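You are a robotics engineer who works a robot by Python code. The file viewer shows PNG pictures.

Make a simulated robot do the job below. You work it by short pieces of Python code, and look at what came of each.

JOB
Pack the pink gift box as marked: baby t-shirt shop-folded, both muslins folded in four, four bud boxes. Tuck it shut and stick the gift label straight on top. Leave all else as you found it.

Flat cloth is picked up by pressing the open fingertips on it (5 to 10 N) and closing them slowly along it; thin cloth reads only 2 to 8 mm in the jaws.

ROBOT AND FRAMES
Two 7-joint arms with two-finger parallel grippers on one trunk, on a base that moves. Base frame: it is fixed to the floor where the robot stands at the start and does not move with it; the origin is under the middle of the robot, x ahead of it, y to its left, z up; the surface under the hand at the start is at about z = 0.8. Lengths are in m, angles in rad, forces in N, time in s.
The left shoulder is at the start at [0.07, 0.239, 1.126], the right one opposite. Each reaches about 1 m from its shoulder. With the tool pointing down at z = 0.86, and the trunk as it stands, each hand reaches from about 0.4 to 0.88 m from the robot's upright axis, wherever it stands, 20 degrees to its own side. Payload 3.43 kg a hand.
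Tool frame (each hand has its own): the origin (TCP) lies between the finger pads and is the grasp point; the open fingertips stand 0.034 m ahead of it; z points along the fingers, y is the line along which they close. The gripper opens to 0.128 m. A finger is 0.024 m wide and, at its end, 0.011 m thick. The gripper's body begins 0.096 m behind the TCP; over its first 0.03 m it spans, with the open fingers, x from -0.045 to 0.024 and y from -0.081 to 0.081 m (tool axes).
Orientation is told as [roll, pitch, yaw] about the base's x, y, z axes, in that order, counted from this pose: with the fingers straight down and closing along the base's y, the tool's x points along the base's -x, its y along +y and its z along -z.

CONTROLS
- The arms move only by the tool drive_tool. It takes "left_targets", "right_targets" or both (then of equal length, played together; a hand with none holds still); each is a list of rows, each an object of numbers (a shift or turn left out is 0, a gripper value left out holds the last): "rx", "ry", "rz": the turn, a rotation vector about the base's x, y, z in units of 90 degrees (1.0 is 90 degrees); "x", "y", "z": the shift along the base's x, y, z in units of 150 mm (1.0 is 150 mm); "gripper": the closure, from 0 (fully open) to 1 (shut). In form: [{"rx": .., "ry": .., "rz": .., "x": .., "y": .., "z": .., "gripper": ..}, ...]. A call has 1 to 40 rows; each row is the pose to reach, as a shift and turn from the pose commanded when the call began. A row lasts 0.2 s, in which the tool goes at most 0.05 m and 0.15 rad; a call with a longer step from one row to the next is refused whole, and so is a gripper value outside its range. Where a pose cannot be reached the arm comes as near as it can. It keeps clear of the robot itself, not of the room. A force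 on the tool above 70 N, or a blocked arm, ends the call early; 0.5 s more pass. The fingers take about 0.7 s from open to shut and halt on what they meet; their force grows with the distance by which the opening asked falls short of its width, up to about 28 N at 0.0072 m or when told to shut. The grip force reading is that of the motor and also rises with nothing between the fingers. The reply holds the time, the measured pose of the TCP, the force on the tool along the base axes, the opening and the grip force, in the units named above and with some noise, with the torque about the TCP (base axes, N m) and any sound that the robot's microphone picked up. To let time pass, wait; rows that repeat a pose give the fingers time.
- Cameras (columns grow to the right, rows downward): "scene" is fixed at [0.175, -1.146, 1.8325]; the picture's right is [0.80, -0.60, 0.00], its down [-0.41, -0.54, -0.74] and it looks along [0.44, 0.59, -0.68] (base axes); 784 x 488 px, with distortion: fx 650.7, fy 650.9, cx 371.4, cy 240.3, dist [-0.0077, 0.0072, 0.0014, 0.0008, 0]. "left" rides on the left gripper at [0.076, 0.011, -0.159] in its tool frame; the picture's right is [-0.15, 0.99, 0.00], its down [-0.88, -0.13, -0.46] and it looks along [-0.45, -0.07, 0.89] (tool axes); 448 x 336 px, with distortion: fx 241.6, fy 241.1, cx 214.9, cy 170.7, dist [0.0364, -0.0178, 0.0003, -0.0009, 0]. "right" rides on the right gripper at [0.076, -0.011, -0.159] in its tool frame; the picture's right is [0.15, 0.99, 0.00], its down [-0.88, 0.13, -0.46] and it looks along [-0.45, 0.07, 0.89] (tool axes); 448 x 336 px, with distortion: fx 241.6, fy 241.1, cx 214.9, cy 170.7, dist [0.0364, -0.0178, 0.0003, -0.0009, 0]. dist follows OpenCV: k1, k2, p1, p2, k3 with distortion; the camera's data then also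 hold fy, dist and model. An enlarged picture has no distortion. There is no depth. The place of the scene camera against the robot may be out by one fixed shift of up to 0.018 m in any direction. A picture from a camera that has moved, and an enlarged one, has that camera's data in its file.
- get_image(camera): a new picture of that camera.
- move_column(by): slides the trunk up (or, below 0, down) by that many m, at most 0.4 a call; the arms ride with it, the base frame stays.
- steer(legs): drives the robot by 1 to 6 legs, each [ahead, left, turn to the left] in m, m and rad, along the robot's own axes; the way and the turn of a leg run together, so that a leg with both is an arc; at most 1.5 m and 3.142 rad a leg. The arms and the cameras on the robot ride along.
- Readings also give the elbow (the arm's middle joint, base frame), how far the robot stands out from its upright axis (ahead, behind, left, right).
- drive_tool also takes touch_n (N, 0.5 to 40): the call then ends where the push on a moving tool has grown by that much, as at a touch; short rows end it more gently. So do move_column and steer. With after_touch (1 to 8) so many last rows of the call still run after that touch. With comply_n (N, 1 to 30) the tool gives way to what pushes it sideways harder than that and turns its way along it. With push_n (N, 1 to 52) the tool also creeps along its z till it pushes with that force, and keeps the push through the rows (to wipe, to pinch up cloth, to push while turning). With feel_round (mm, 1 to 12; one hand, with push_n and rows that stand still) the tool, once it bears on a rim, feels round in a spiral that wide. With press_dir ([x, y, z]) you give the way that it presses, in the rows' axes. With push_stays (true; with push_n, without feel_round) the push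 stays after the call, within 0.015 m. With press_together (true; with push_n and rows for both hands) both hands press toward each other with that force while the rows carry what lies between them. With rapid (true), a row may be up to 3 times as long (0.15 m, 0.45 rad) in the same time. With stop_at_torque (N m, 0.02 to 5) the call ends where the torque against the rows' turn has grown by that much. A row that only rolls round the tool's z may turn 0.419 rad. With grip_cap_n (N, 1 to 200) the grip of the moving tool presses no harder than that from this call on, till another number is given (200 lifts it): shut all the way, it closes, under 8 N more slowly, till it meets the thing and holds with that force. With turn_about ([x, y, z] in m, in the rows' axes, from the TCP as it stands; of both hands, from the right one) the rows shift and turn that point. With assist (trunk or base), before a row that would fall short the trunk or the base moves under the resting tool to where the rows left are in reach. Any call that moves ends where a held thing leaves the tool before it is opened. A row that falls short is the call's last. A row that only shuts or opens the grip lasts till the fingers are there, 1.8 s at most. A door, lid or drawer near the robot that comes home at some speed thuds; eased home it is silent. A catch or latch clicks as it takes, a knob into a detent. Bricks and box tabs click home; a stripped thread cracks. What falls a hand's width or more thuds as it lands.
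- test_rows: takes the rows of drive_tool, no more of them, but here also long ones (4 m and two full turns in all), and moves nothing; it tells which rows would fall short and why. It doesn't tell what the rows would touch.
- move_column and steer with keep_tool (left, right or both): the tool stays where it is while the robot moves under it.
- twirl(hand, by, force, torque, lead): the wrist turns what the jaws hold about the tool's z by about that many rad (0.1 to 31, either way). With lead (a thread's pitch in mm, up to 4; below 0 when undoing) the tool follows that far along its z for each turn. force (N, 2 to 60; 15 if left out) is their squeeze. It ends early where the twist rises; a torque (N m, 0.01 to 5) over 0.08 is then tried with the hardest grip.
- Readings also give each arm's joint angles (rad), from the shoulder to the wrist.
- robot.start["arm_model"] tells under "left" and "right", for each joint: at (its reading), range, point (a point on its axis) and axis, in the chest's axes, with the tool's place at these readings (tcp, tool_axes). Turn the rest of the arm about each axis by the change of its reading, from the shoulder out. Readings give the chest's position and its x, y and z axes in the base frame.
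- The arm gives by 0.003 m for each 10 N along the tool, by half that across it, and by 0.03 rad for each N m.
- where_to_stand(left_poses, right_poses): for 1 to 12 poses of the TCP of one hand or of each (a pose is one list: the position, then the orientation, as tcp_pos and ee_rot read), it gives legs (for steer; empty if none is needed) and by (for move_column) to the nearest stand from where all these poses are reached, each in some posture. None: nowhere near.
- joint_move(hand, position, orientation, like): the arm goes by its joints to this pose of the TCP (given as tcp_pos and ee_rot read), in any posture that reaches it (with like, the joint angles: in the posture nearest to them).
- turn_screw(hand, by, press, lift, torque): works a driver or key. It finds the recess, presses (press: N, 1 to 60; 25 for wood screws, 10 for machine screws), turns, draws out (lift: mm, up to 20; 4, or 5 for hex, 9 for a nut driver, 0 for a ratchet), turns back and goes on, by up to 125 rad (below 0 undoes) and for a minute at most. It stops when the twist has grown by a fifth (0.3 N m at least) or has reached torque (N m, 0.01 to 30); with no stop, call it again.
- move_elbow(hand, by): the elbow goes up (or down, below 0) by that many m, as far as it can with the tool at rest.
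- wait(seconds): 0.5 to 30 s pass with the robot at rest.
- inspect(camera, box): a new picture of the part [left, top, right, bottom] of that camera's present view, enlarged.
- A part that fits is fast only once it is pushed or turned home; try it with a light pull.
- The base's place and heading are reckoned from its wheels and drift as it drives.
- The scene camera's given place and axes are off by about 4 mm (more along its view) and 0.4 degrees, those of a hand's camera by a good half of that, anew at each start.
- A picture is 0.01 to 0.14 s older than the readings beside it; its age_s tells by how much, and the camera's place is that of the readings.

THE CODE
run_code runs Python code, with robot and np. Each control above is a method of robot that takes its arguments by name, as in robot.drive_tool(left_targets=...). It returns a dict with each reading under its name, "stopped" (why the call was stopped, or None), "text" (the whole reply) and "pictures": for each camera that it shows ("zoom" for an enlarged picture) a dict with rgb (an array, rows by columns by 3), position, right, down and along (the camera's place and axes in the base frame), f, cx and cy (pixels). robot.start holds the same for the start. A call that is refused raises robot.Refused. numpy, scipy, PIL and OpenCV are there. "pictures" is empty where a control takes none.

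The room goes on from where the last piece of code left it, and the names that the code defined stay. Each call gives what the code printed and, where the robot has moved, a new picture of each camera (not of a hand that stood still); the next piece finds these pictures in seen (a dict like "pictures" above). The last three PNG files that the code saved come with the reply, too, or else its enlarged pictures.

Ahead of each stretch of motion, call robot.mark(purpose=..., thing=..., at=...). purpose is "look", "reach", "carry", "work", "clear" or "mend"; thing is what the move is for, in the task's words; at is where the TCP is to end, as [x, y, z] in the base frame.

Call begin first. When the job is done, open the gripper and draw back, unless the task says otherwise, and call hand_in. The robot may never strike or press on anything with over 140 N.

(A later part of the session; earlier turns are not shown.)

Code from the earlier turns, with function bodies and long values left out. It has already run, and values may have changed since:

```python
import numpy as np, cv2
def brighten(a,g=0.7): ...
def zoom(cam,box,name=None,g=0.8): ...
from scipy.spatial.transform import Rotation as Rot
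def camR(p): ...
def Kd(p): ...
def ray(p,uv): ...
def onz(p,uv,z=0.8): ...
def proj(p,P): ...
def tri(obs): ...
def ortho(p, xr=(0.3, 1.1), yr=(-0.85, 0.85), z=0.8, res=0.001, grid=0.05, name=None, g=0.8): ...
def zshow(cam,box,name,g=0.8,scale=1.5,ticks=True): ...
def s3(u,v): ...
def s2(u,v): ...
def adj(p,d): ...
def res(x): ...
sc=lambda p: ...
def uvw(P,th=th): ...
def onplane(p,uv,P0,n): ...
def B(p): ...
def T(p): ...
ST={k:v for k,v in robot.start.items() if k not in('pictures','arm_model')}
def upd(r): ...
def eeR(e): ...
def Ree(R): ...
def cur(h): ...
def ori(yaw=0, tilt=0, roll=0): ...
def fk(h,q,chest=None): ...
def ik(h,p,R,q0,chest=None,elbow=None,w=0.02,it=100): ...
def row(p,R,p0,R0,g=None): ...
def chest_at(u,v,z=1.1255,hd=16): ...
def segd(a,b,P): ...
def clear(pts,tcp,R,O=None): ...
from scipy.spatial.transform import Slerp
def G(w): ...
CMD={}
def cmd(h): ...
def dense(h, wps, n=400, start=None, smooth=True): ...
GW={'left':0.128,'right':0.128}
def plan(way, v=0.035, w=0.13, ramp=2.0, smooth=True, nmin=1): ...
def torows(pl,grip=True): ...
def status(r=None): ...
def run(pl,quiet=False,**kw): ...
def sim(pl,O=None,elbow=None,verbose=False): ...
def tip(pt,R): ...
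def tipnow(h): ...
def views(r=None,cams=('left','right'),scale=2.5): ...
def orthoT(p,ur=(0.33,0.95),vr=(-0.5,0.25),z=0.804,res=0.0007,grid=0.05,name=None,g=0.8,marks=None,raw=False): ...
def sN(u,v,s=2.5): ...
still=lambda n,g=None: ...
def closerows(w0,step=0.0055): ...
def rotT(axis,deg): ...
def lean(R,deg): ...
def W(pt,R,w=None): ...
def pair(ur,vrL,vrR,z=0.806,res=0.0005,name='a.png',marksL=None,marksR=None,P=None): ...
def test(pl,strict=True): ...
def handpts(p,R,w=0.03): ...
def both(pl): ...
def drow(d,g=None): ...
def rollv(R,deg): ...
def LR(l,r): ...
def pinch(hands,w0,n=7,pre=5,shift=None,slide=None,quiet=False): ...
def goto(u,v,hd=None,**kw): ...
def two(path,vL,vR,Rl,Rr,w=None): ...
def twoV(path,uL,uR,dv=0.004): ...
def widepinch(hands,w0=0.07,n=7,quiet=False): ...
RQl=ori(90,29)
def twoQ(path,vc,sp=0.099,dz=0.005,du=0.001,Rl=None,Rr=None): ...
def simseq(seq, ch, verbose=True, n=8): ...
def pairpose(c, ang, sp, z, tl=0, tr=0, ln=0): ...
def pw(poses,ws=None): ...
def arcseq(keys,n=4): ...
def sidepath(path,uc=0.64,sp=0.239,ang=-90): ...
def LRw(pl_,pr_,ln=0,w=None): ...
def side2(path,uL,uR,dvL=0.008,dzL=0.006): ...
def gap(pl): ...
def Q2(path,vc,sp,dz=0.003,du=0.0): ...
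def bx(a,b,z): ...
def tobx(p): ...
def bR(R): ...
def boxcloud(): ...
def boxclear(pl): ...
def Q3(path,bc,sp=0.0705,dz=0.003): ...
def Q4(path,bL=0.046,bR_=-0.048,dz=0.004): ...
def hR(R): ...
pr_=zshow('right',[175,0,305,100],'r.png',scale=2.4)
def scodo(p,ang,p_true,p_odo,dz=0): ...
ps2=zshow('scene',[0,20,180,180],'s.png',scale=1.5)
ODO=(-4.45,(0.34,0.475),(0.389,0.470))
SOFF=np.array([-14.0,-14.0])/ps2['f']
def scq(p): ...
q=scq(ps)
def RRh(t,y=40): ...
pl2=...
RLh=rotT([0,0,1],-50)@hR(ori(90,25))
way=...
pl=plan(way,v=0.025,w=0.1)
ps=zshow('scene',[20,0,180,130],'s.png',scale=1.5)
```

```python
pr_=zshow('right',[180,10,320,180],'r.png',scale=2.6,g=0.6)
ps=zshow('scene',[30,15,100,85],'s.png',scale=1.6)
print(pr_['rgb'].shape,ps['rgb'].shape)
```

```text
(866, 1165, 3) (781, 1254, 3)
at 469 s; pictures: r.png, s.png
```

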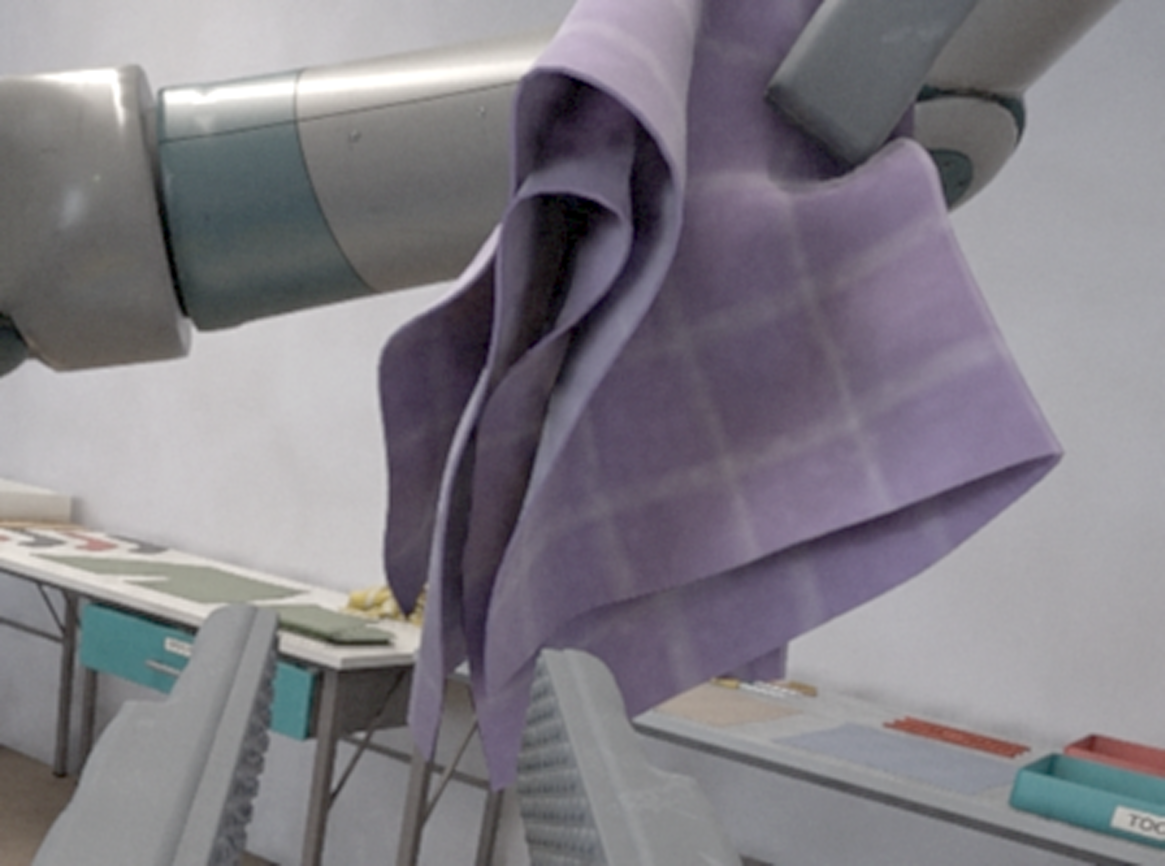

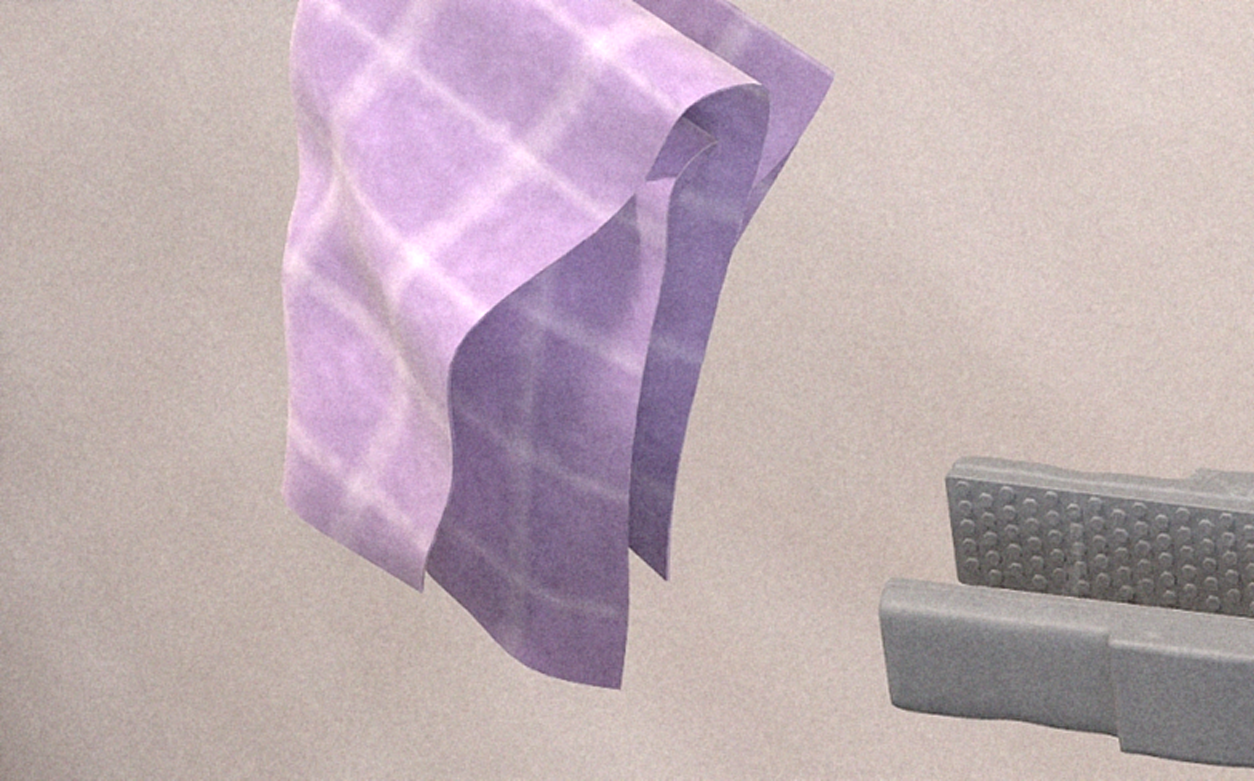

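```python
q=scq(ps);p,R=cur('right');tp=p+0.034*R[:,2]
for nm,a,b in [('A near',(410,617),(422,590)),('A edge low',(387,550),(449,490)),('A bulge',(380,355),(455,355)),('B near',(430,762),(621,689)),('B edge',(437,540),(631,500)),('A far',(487,690),(668,580)),('fold far',(1062,455),(833,75))]:
    X,e=tri([(pr_,a),(q,b)]);print(nm,T(X),'tool xyz from tip',np.round(R.T@(X-tp),4),e)
for s in (-1,1): print(proj(q,tp+R@np.array([0.012,s*0.02,0])),proj(pr_,tp+R@np.array([0.012,s*0.02,0])))
```

```text
A near [0.4944 0.1841 1.1661] tool xyz from tip [-0.0166  0.002   0.0951] [array([-2.8,  4.3]), array([-1.7, -6.4])]
A edge low [0.4978 0.1685 1.1858] tool xyz from tip [ 0.0054 -0.0044  0.0842] [array([  6.3, -10.1]), array([ 3.4, 14.2])]
A bulge [0.4992 0.151  1.2221] tool xyz from tip [ 0.0437 -0.0135  0.0758] [array([-3.7,  5.8]), array([-0.8, -7.4])]
B near [0.5173 0.1667 1.1384] tool xyz from tip [-0.0391  0.0102  0.0632] [array([-1.3,  2.2]), array([-1.1, -2.9])]
B edge [0.5216 0.1466 1.1863] tool xyz from tip [0.0114 0.0018 0.053 ] [array([-9.7, 14.7]), array([ -3.6, -18.5])]
A far [0.5316 0.1611 1.1584] tool xyz from tip [-0.0172  0.0185  0.0539] [array([-3.5,  5.4]), array([-1.9, -7. ])]
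fold far [0.623 0.194 1.221] tool xyz from tip [0.049  0.1118 0.0378] [array([-8.7,  7.7]), array([ 1.9, -9.1])]
[885.0765 567.1522] [300.7773 618.4264]
[936.9514 470.078 ] [542.475  652.6184]
at 469 s; pictures: none, as the robot has not moved
```

```python
TP0,R0h=tp.copy(),cmd('right')[1].copy()
def toolway(pts,w): return {'right':[W(T(TP0+R0h@np.array([x,y-w/2,z])),R0h,w) for x,y,z in pts]}
pl=plan(toolway([(0.02,-0.012,0.042),(0.02,-0.011,0.066),(0.02,-0.003,0.077),(0.018,0.0,0.103)],0.032),v=0.012)
test(pl);both(pl)
robot.mark(purpose='mend',thing='purple muslin',at=[float(x) for x in pl['right'][-1][0]])
r=run(pl,quiet=True)
pr_=zshow('right',[130,30,310,200],'r.png',scale=2.4,g=0.6)
ps=zshow('scene',[25,15,105,85],'s.png',scale=1.5)
```

```text
13 rows; every row is in reach
right err 0.0001 {'upper': 0.118, 'fore': 0.116, 'hand': 0.247} q [ 1.07  0.31 -1.08  1.62 -0.43  1.13 -1.31] el [ 0.4459 -0.3061  1.0671]
hand-hand 0.085 arm-hand 0.222
at 472 s; pictures: scene, right, r.png, s.png
```

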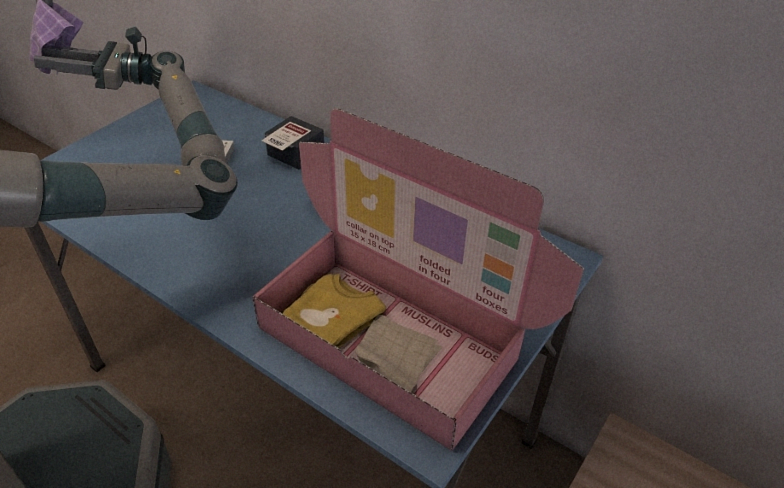

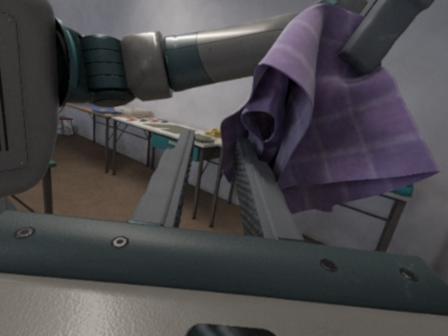

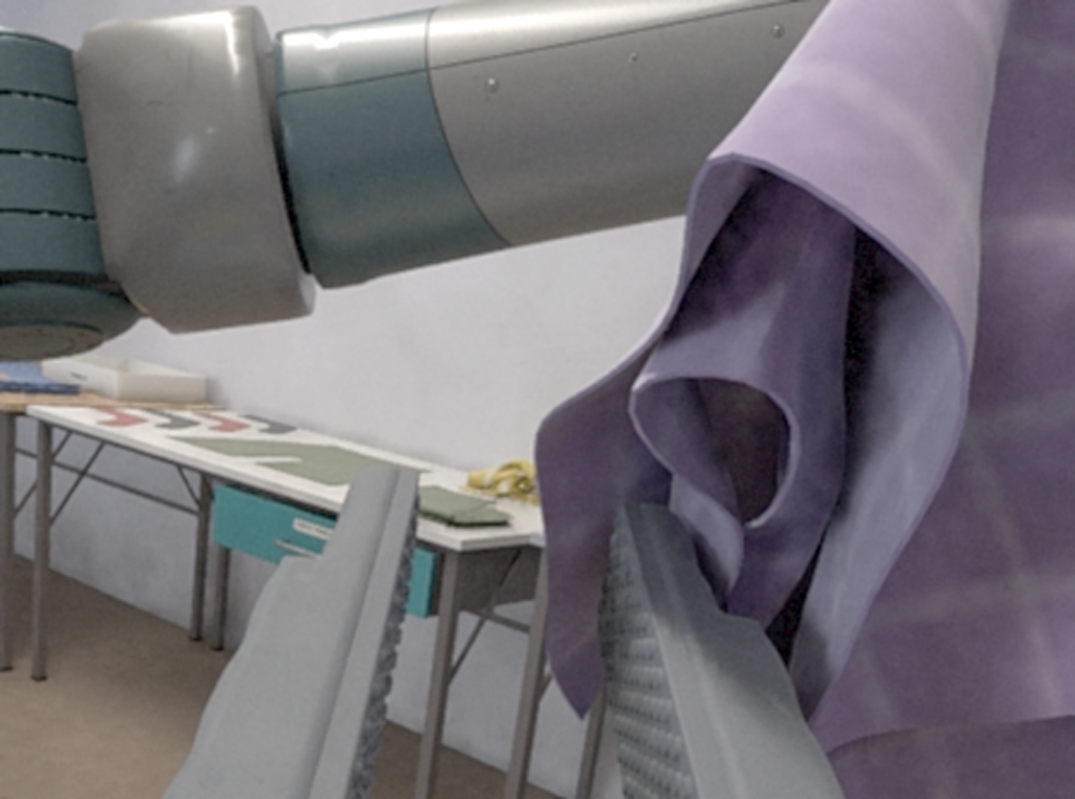

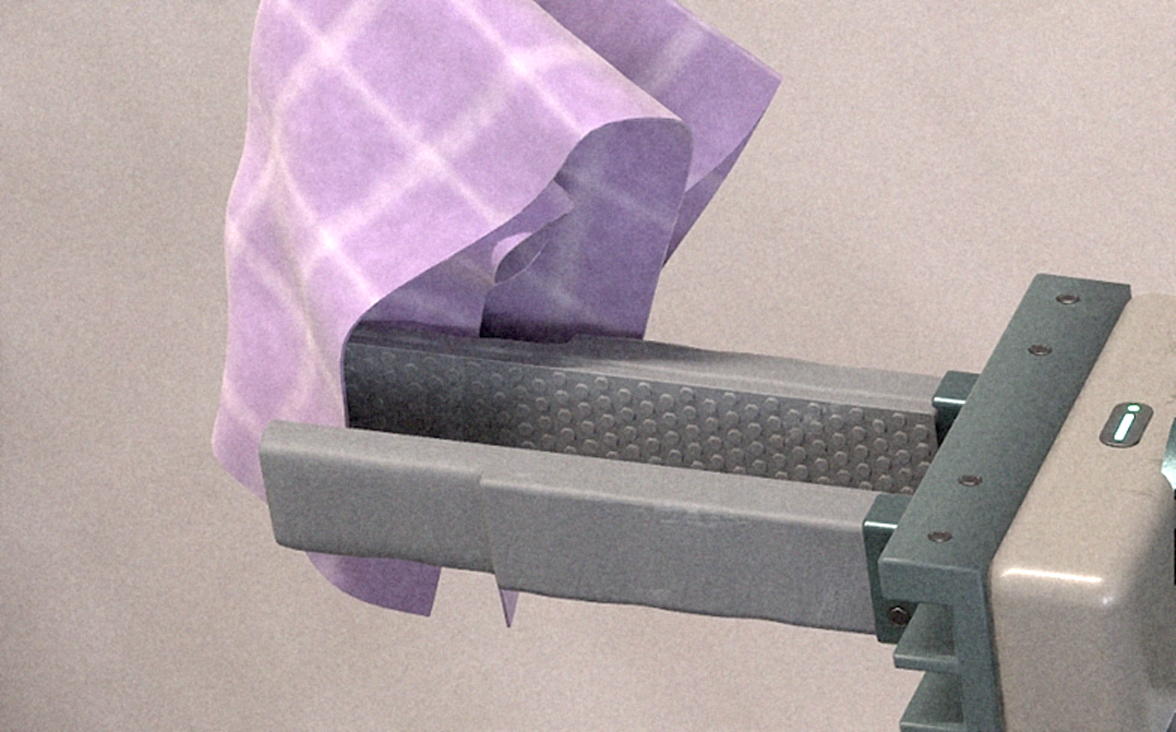

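```python
q=scq(ps);X,e=tri([(pr_,(537,440)),(q,(345,345))]);print(np.round(R0h.T@(X-TP0),4),e)
pl=plan(toolway([(0.014,-0.003,0.116),(0.006,-0.002,0.126)],0.028),v=0.008)
r=run(pl,quiet=True)
pr_=zshow('right',[130,30,310,200],'r.png',scale=2.4,g=0.6)
ps=zshow('scene',[20,15,100,85],'s.png',scale=1.5)
```

```text
[ 0.042  -0.0177  0.0908] [array([-7.5, 12.3]), array([ -2.9, -11.7])]
at 474 s; pictures: scene, right, r.png, s.png
```

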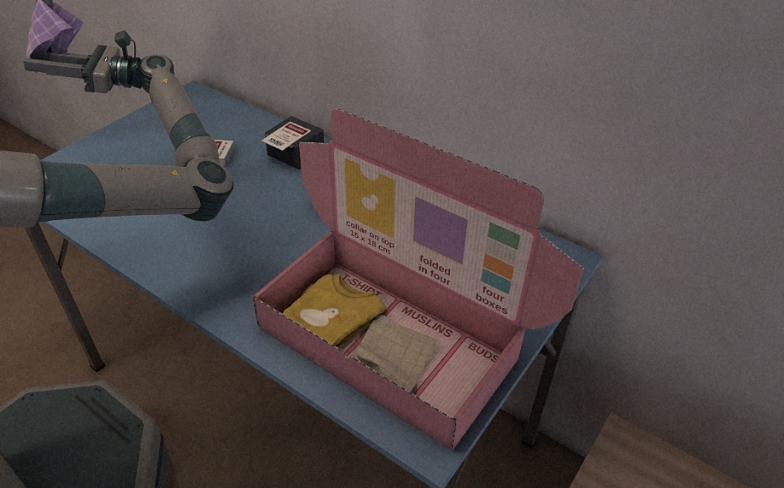

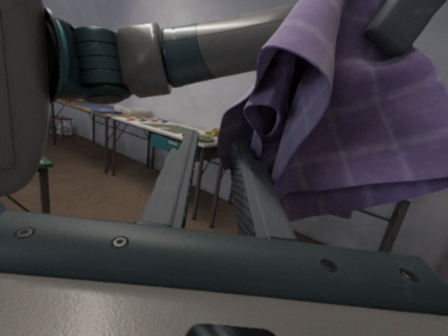

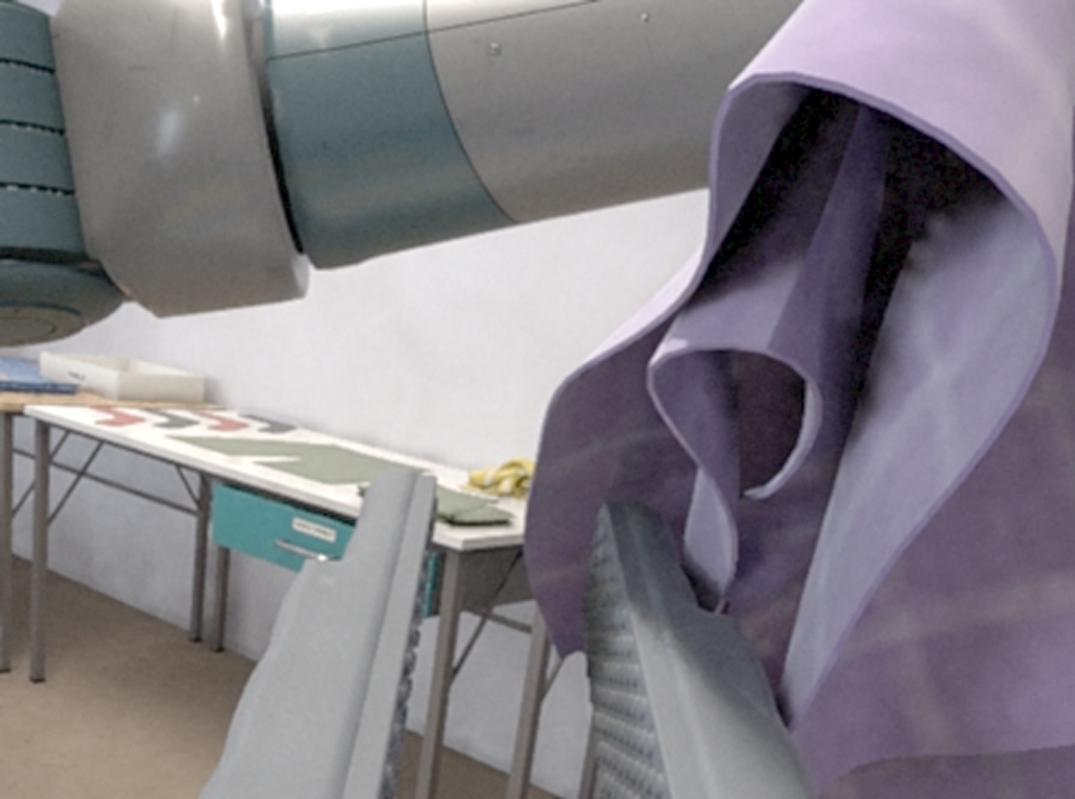

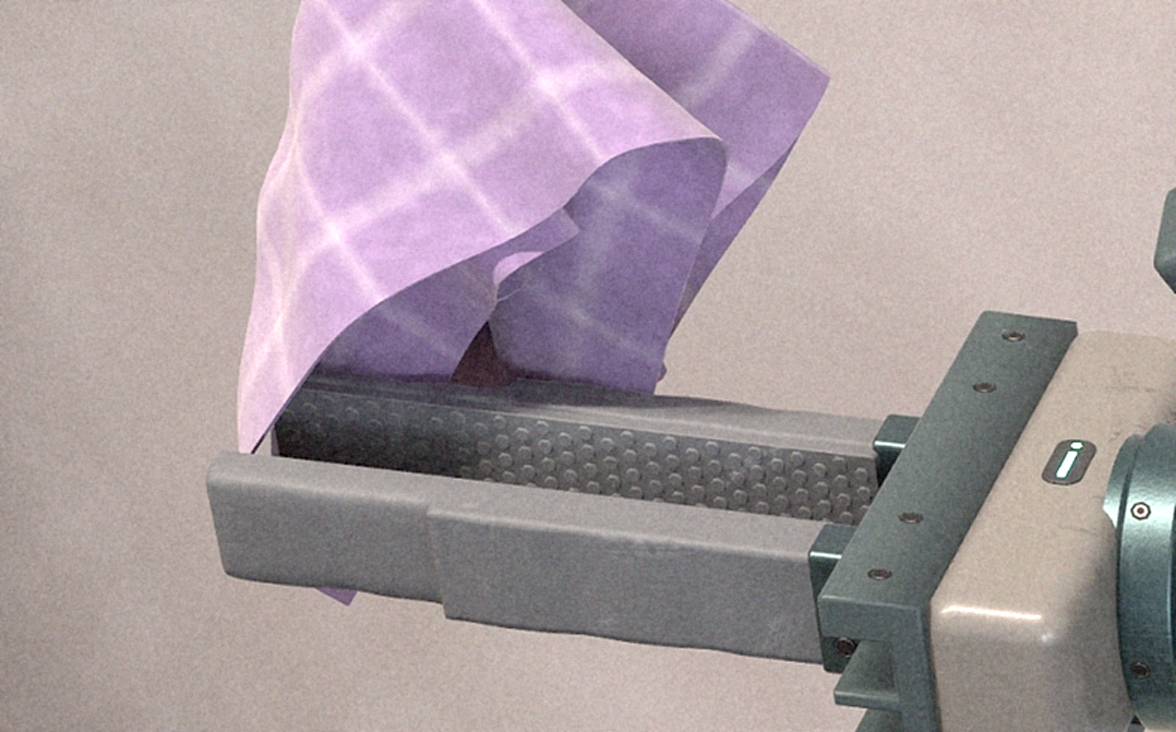

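```python
pl=plan(toolway([(0.015,-0.012,0.124),(0.024,-0.016,0.123)],0.028),v=0.006)
r=run(pl,quiet=True)
pr_=zshow('right',[130,30,310,200],'r.png',scale=2.4,g=0.6)
ps=zshow('scene',[15,15,95,85],'s.png',scale=1.5)
pl_=zshow('left',[120,40,300,175],'l.png',scale=2.2)
```

```text
at 476 s; pictures: scene, right, r.png, s.png, l.png
```

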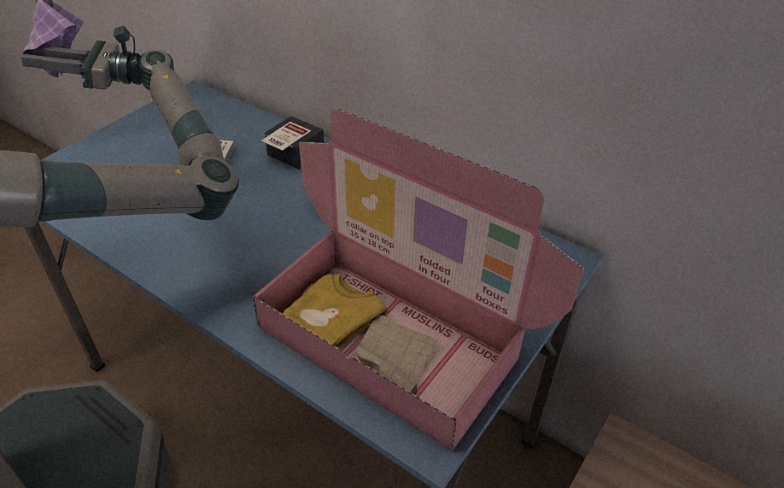

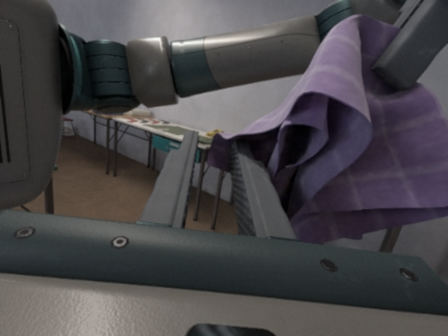

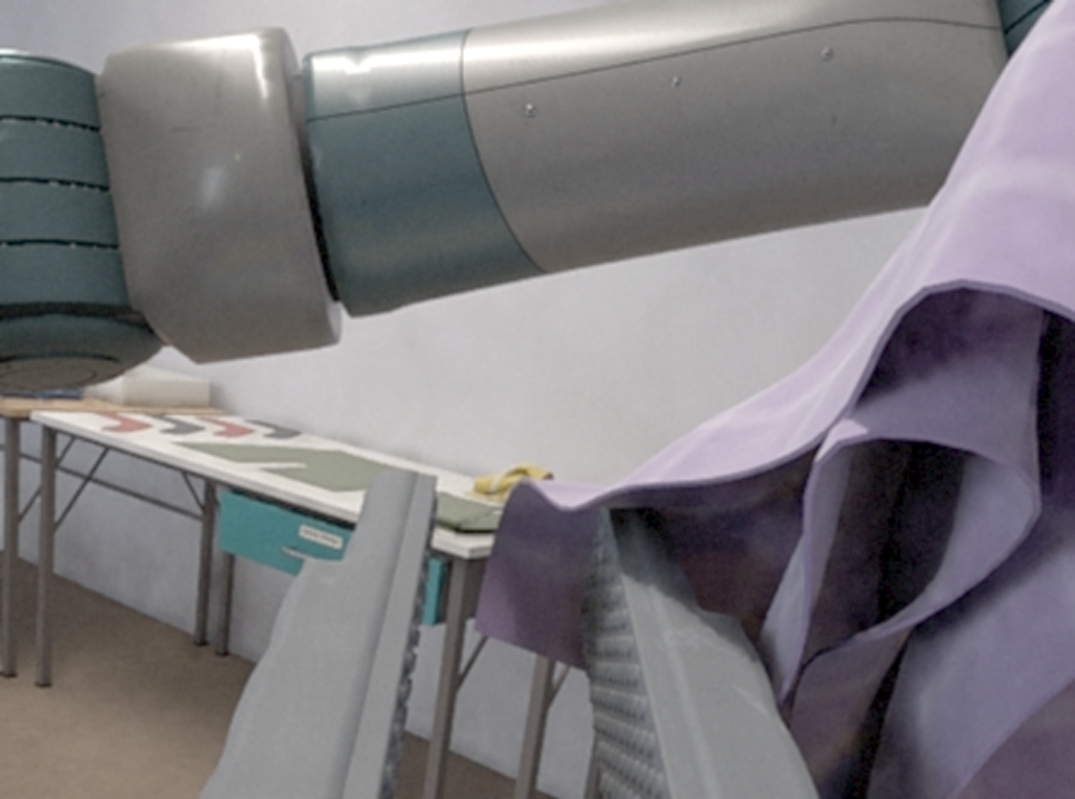

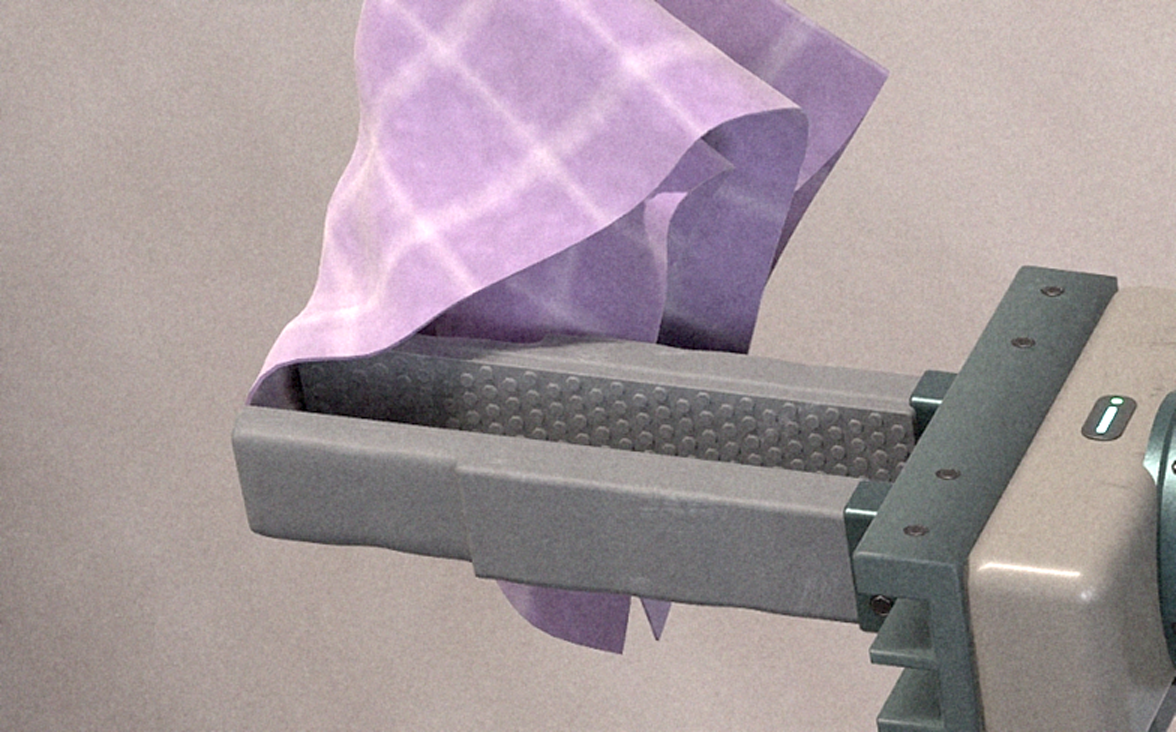

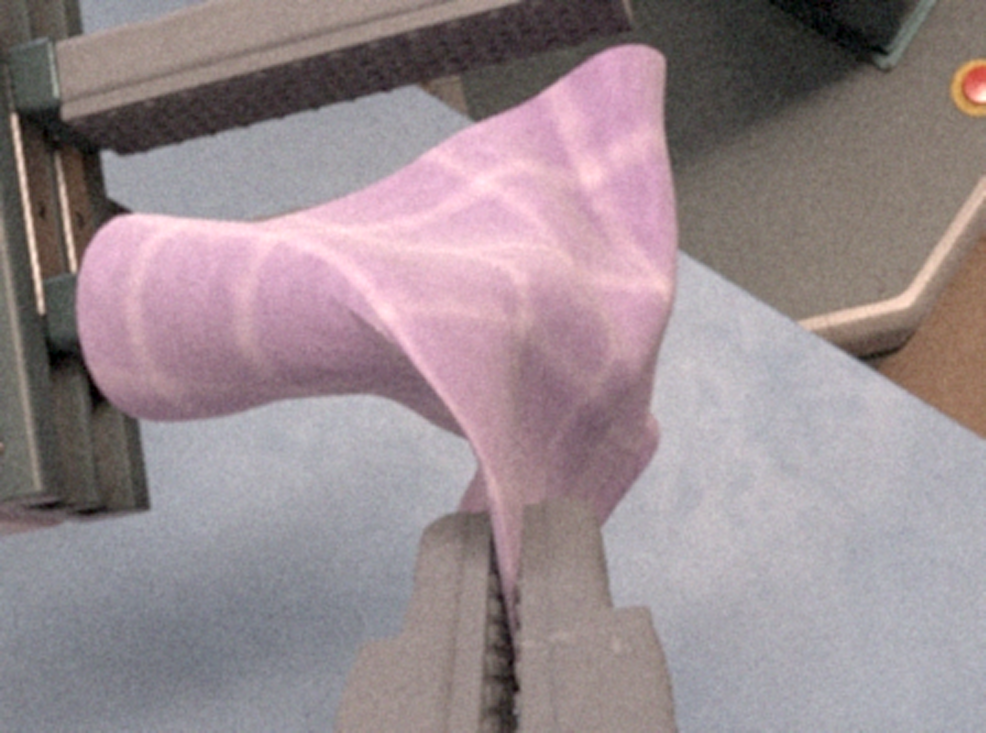

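```python
def rollway(steps):
    L=[]
    for x,y,z,roll,yaw,w in steps:
        R_=rotT([0,0,1],yaw)@R0h@Rot.from_euler('z',roll,degrees=True).as_matrix()
        f=TP0+R0h@np.array([x,y,z])
        L.append(W(T(f-R_[:,1]*w/2),R_,w))
    return {'right':L}
pl=plan(rollway([(0.026,-0.016,0.123,15,-6,0.045),(0.031,-0.016,0.124,45,-15,0.045),(0.034,-0.017,0.126,78,-22,0.04)]),v=0.02,w=0.12)
test(pl);both(pl)
robot.mark(purpose='mend',thing='purple muslin',at=[float(x) for x in pl['right'][-1][0]])
r=run(pl,quiet=True)
pr_=zshow('right',[130,50,310,200],'r.png',scale=2.4,g=0.6)
ps=zshow('scene',[10,15,100,90],'s.png',scale=1.5)
pl_=zshow('left',[120,20,300,155],'l.png',scale=2.2)
```

```text
14 rows; every row is in reach
right err 0.0 {'upper': 0.109, 'fore': 0.123, 'hand': 0.288} q [ 1.3   0.54 -1.4   2.05 -0.05  0.42 -0.29] el [ 0.4376 -0.3957  1.1578]
hand-hand 0.076 arm-hand 0.208
at 479 s; pictures: scene, right, r.png, s.png, l.png
```

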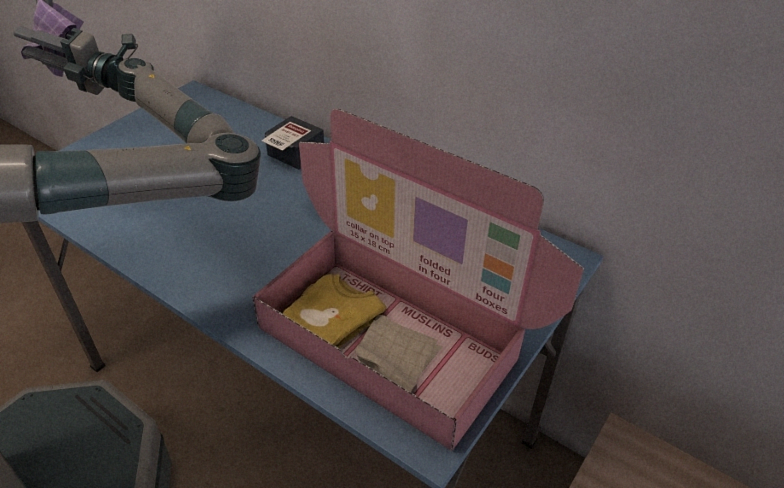

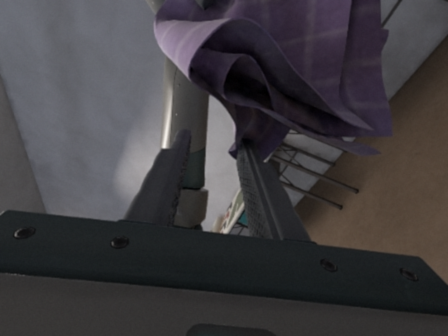

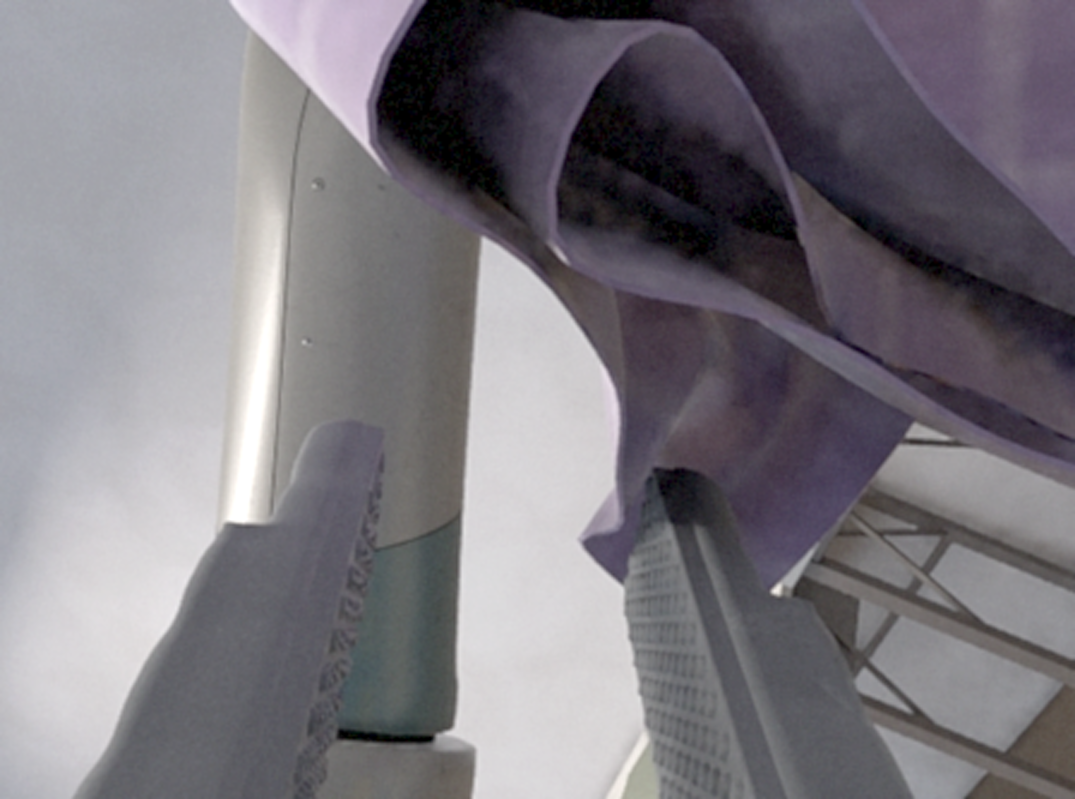

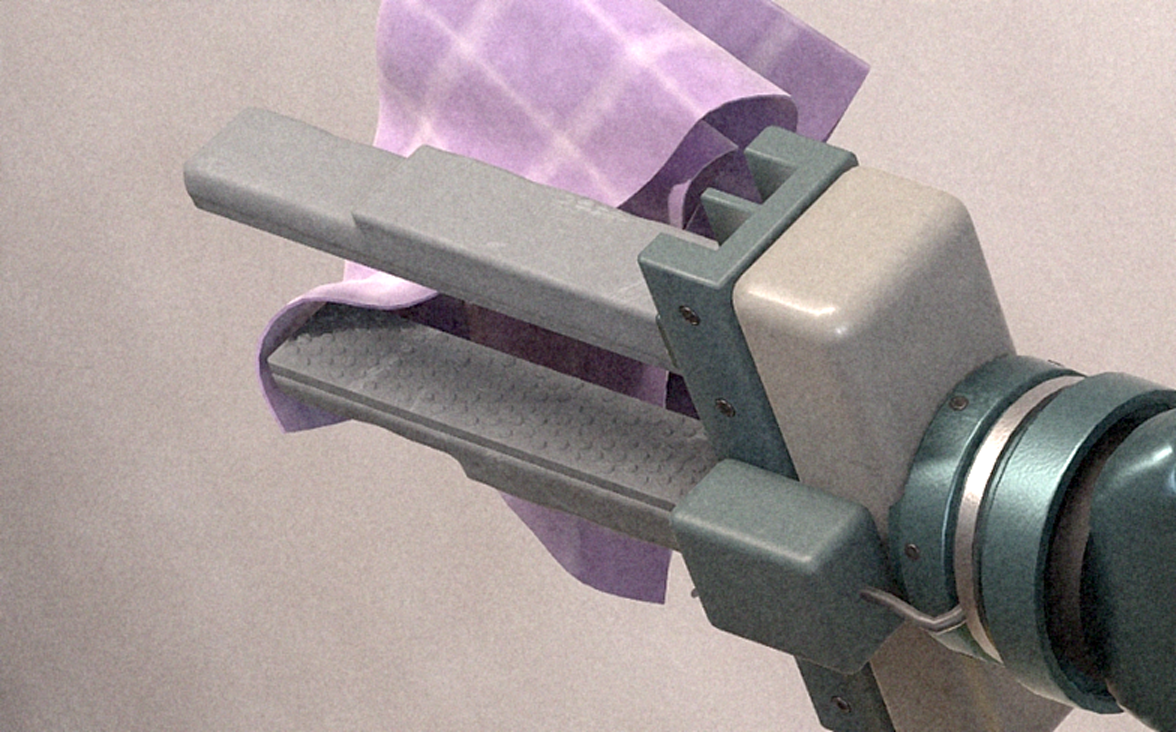

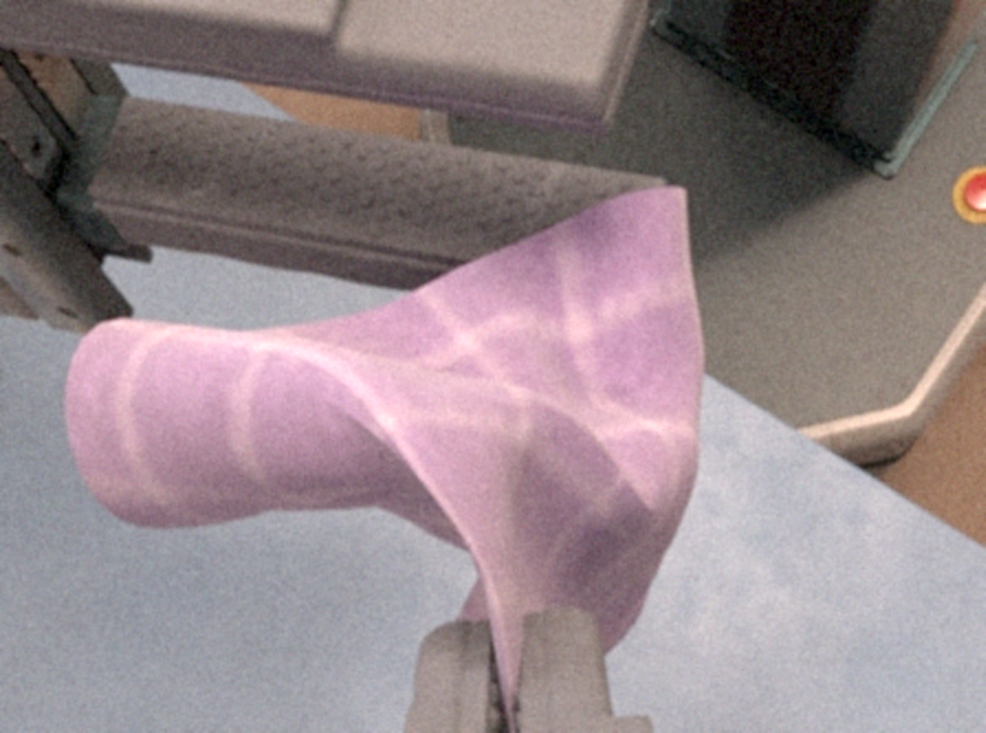

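```python
st=[(0.0345,-0.015,0.126,78,-22,w) for w in (0.025,0.012,0.002)]
pl=plan(rollway(st),v=0.006)
r=run(pl,quiet=True)
r=upd(robot.drive_tool(right_targets=still(2,1.0)));GW['right']=0;print(ST['right_grip_width'],ST['right_grip_force'],tipnow('right'))
pr_=zshow('right',[130,50,310,200],'r.png',scale=2.0,g=0.6)
ps=zshow('scene',[10,15,100,90],'s.png',scale=1.2)
pl_=zshow('left',[120,20,300,155],'l.png',scale=2.0)
```

```text
0.0018 27.9 [0.4679 0.1905 1.2234]
at 481 s; pictures: scene, right, r.png, s.png, l.png
```

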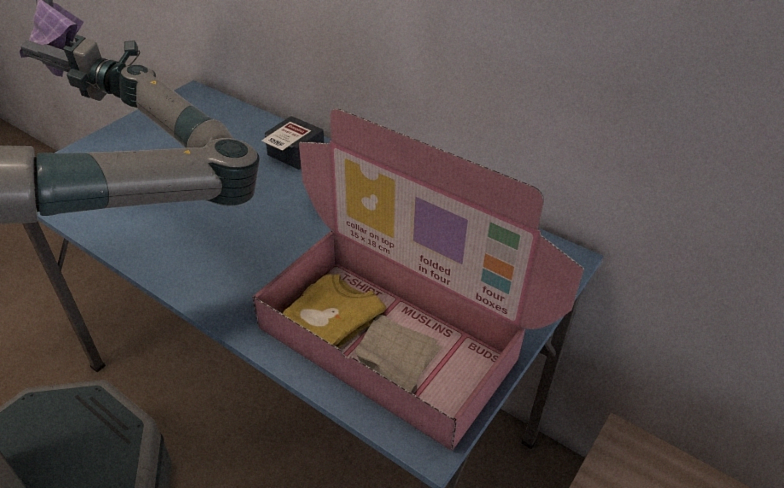

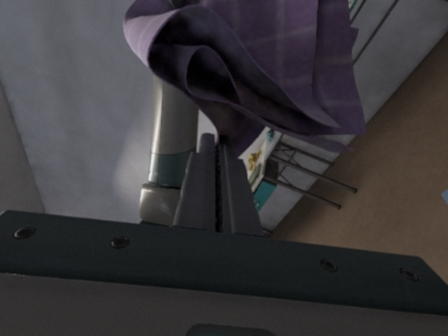

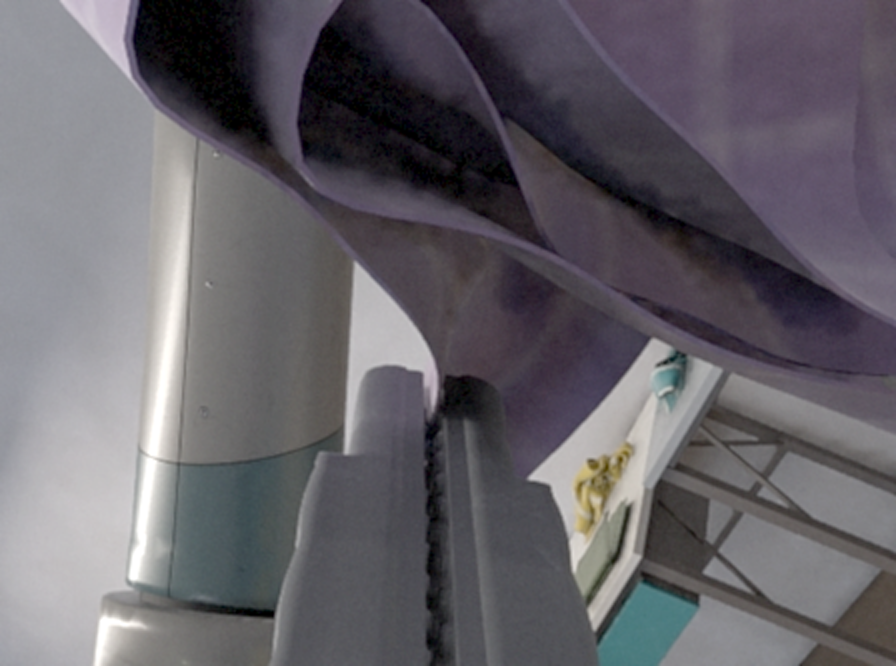

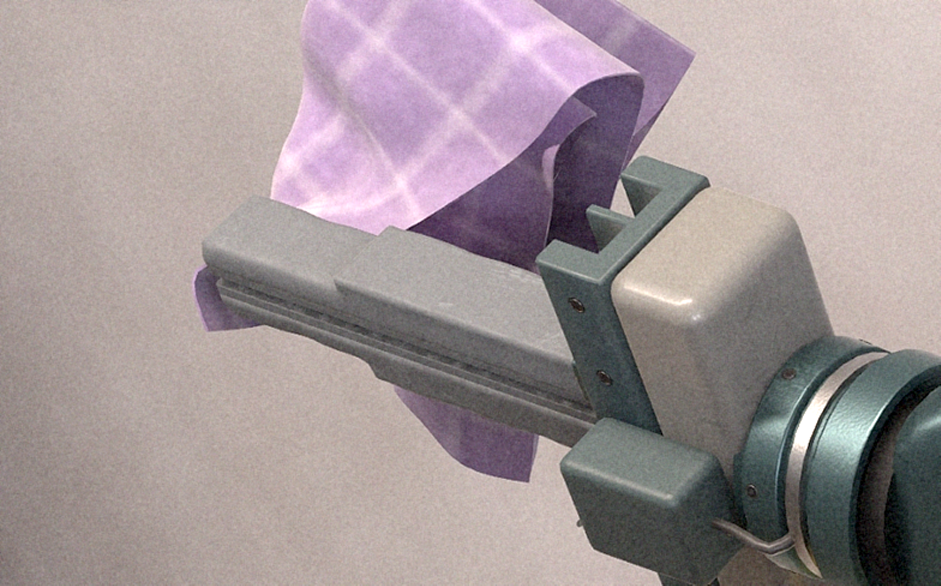

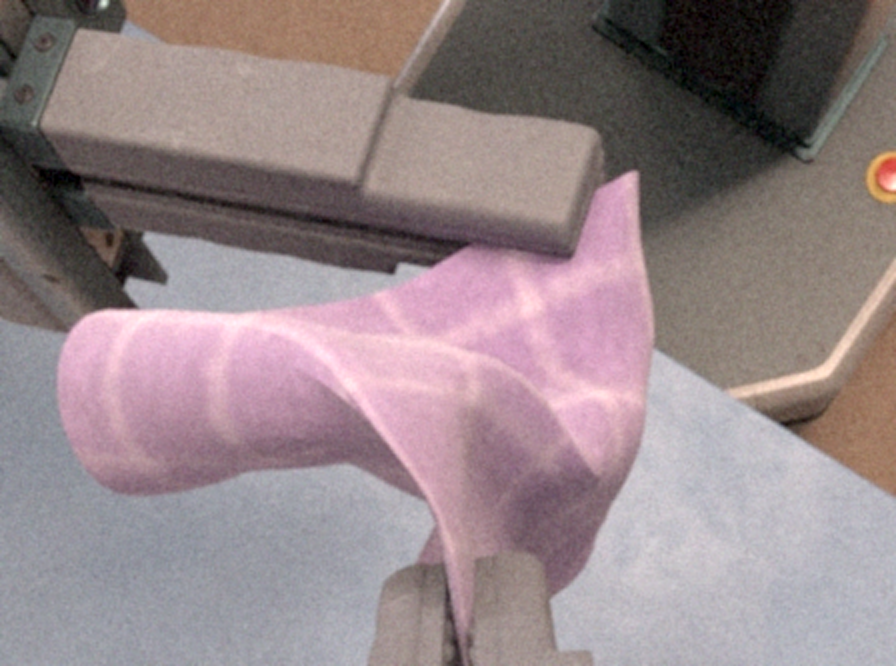

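```python
GW['left']=0.003
pl0=tipnow('left');pr0=tipnow('right');Rr0=cmd('right')[1]
RRv=hR(ori(-90,5))
mid=lambda A,B_,t: Slerp([0,1],Rot.from_matrix([A,B_]))(t).as_matrix()
RLs=hR(ori(90,80))
way={'left':[W(pl0+[0.005,0.02,0.015],RLh,0.045),W([0.56,0.29,1.24],mid(RLh,RLs,0.35),0.05),W([0.54,0.28,1.12],mid(RLh,RLs,0.7),0.05),W([0.53,0.24,1.03],RLs,0.05)],
     'right':[W(pr0+[0,-0.005,0],Rr0),W([0.49,0.14,1.215],mid(Rr0,RRv,0.35)),W([0.51,0.08,1.205],mid(Rr0,RRv,0.7)),W([0.52,0.05,1.195],RRv)]}
pl=plan(way,v=0.025,w=0.12)
test(pl);both(pl)
Q=sim(pl);print('left elbow z min',min(T(x[0][3])[2] for x in Q['left']))
```

```text
20 rows; every row is in reach
left err 0.0 {'upper': 0.793, 'fore': 0.736, 'hand': 0.65} q [ 1.07  1.28 -1.46  1.89 -0.25  0.9  -1.81] el [0.2872 0.6917 1.1832]
right err 0.0001 {'upper': 0.11, 'fore': 0.122, 'hand': 0.279} q [ 2.27  0.28 -1.87  1.83 -0.92  1.27 -0.21] el [ 0.4034 -0.2872  1.5164]
hand-hand 0.081 arm-hand 0.234
left err 0.0 {'upper': 0.793, 'fore': 0.736, 'hand': 0.65} q [ 1.07  1.28 -1.46  1.89 -0.25  0.9  -1.81] el [0.2872 0.6917 1.1832]
right err 0.0001 {'upper': 0.11, 'fore': 0.122, 'hand': 0.279} q [ 2.27  0.28 -1.87  1.83 -0.92  1.27 -0.21] el [ 0.4034 -0.2872  1.5164]
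left elbow z min 1.1832244886322485
at 481 s; pictures: scene
```

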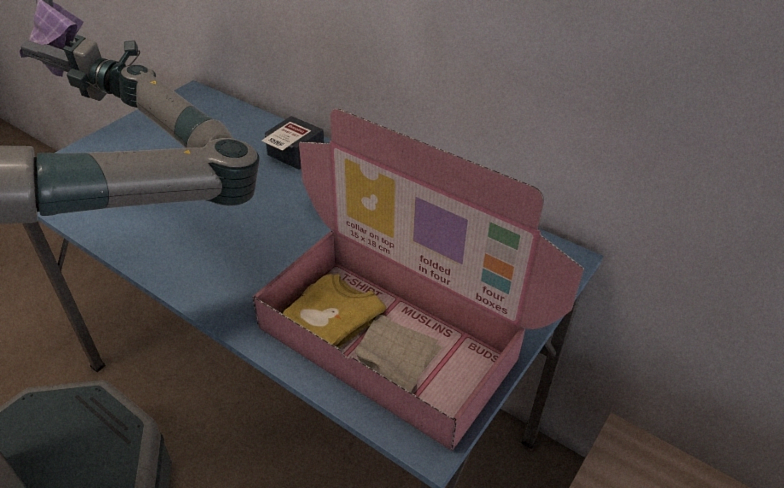

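```python
robot.mark(purpose='mend',thing='purple muslin',at=[float(x) for x in pl['left'][-1][0]])
r=upd(robot.drive_tool(left_targets=[{'gripper':G(0.04),'x':0.0}]));GW['left']=0.04
pl=plan(way,v=0.025,w=0.12)
r=run(pl)
P=views()
ps=zshow('scene',[10,30,250,240],'s.png',scale=1.5)
```

```text
stopped: None
  > left joints allow a turn about the tool's z of: [1.222, -5.236]
  > right joints allow a turn about the tool's z of: [3.84, -2.967]
left T [0.5316 0.2731 1.0361] z-ax [-0.07 -0.98 -0.17] y-ax [-1.    0.07 -0.  ] F [ 2.1  1.5 -2.8] w 0.0508 gf 0.1 q [ 1.18  1.29 -1.59  1.9  -0.19  0.88 -1.87] el [0.288 0.691 1.196]
right T [0.5197 0.0463 1.2297] z-ax [ 0.    0.09 -1.  ] y-ax [ 1.   -0.07 -0.  ] F [0.7 0.9 0. ] w 0.0018 gf 27.8 q [ 2.28  0.28 -1.87  1.83 -0.9   1.27 -0.21] el [ 0.399 -0.289  1.52 ]
t 486.4 chest [0.0345 0.0696 1.2536] base [0.0126, 0.0738, 0.204]
at 488 s; pictures: scene, right, left, left.png, right.png, s.png
```

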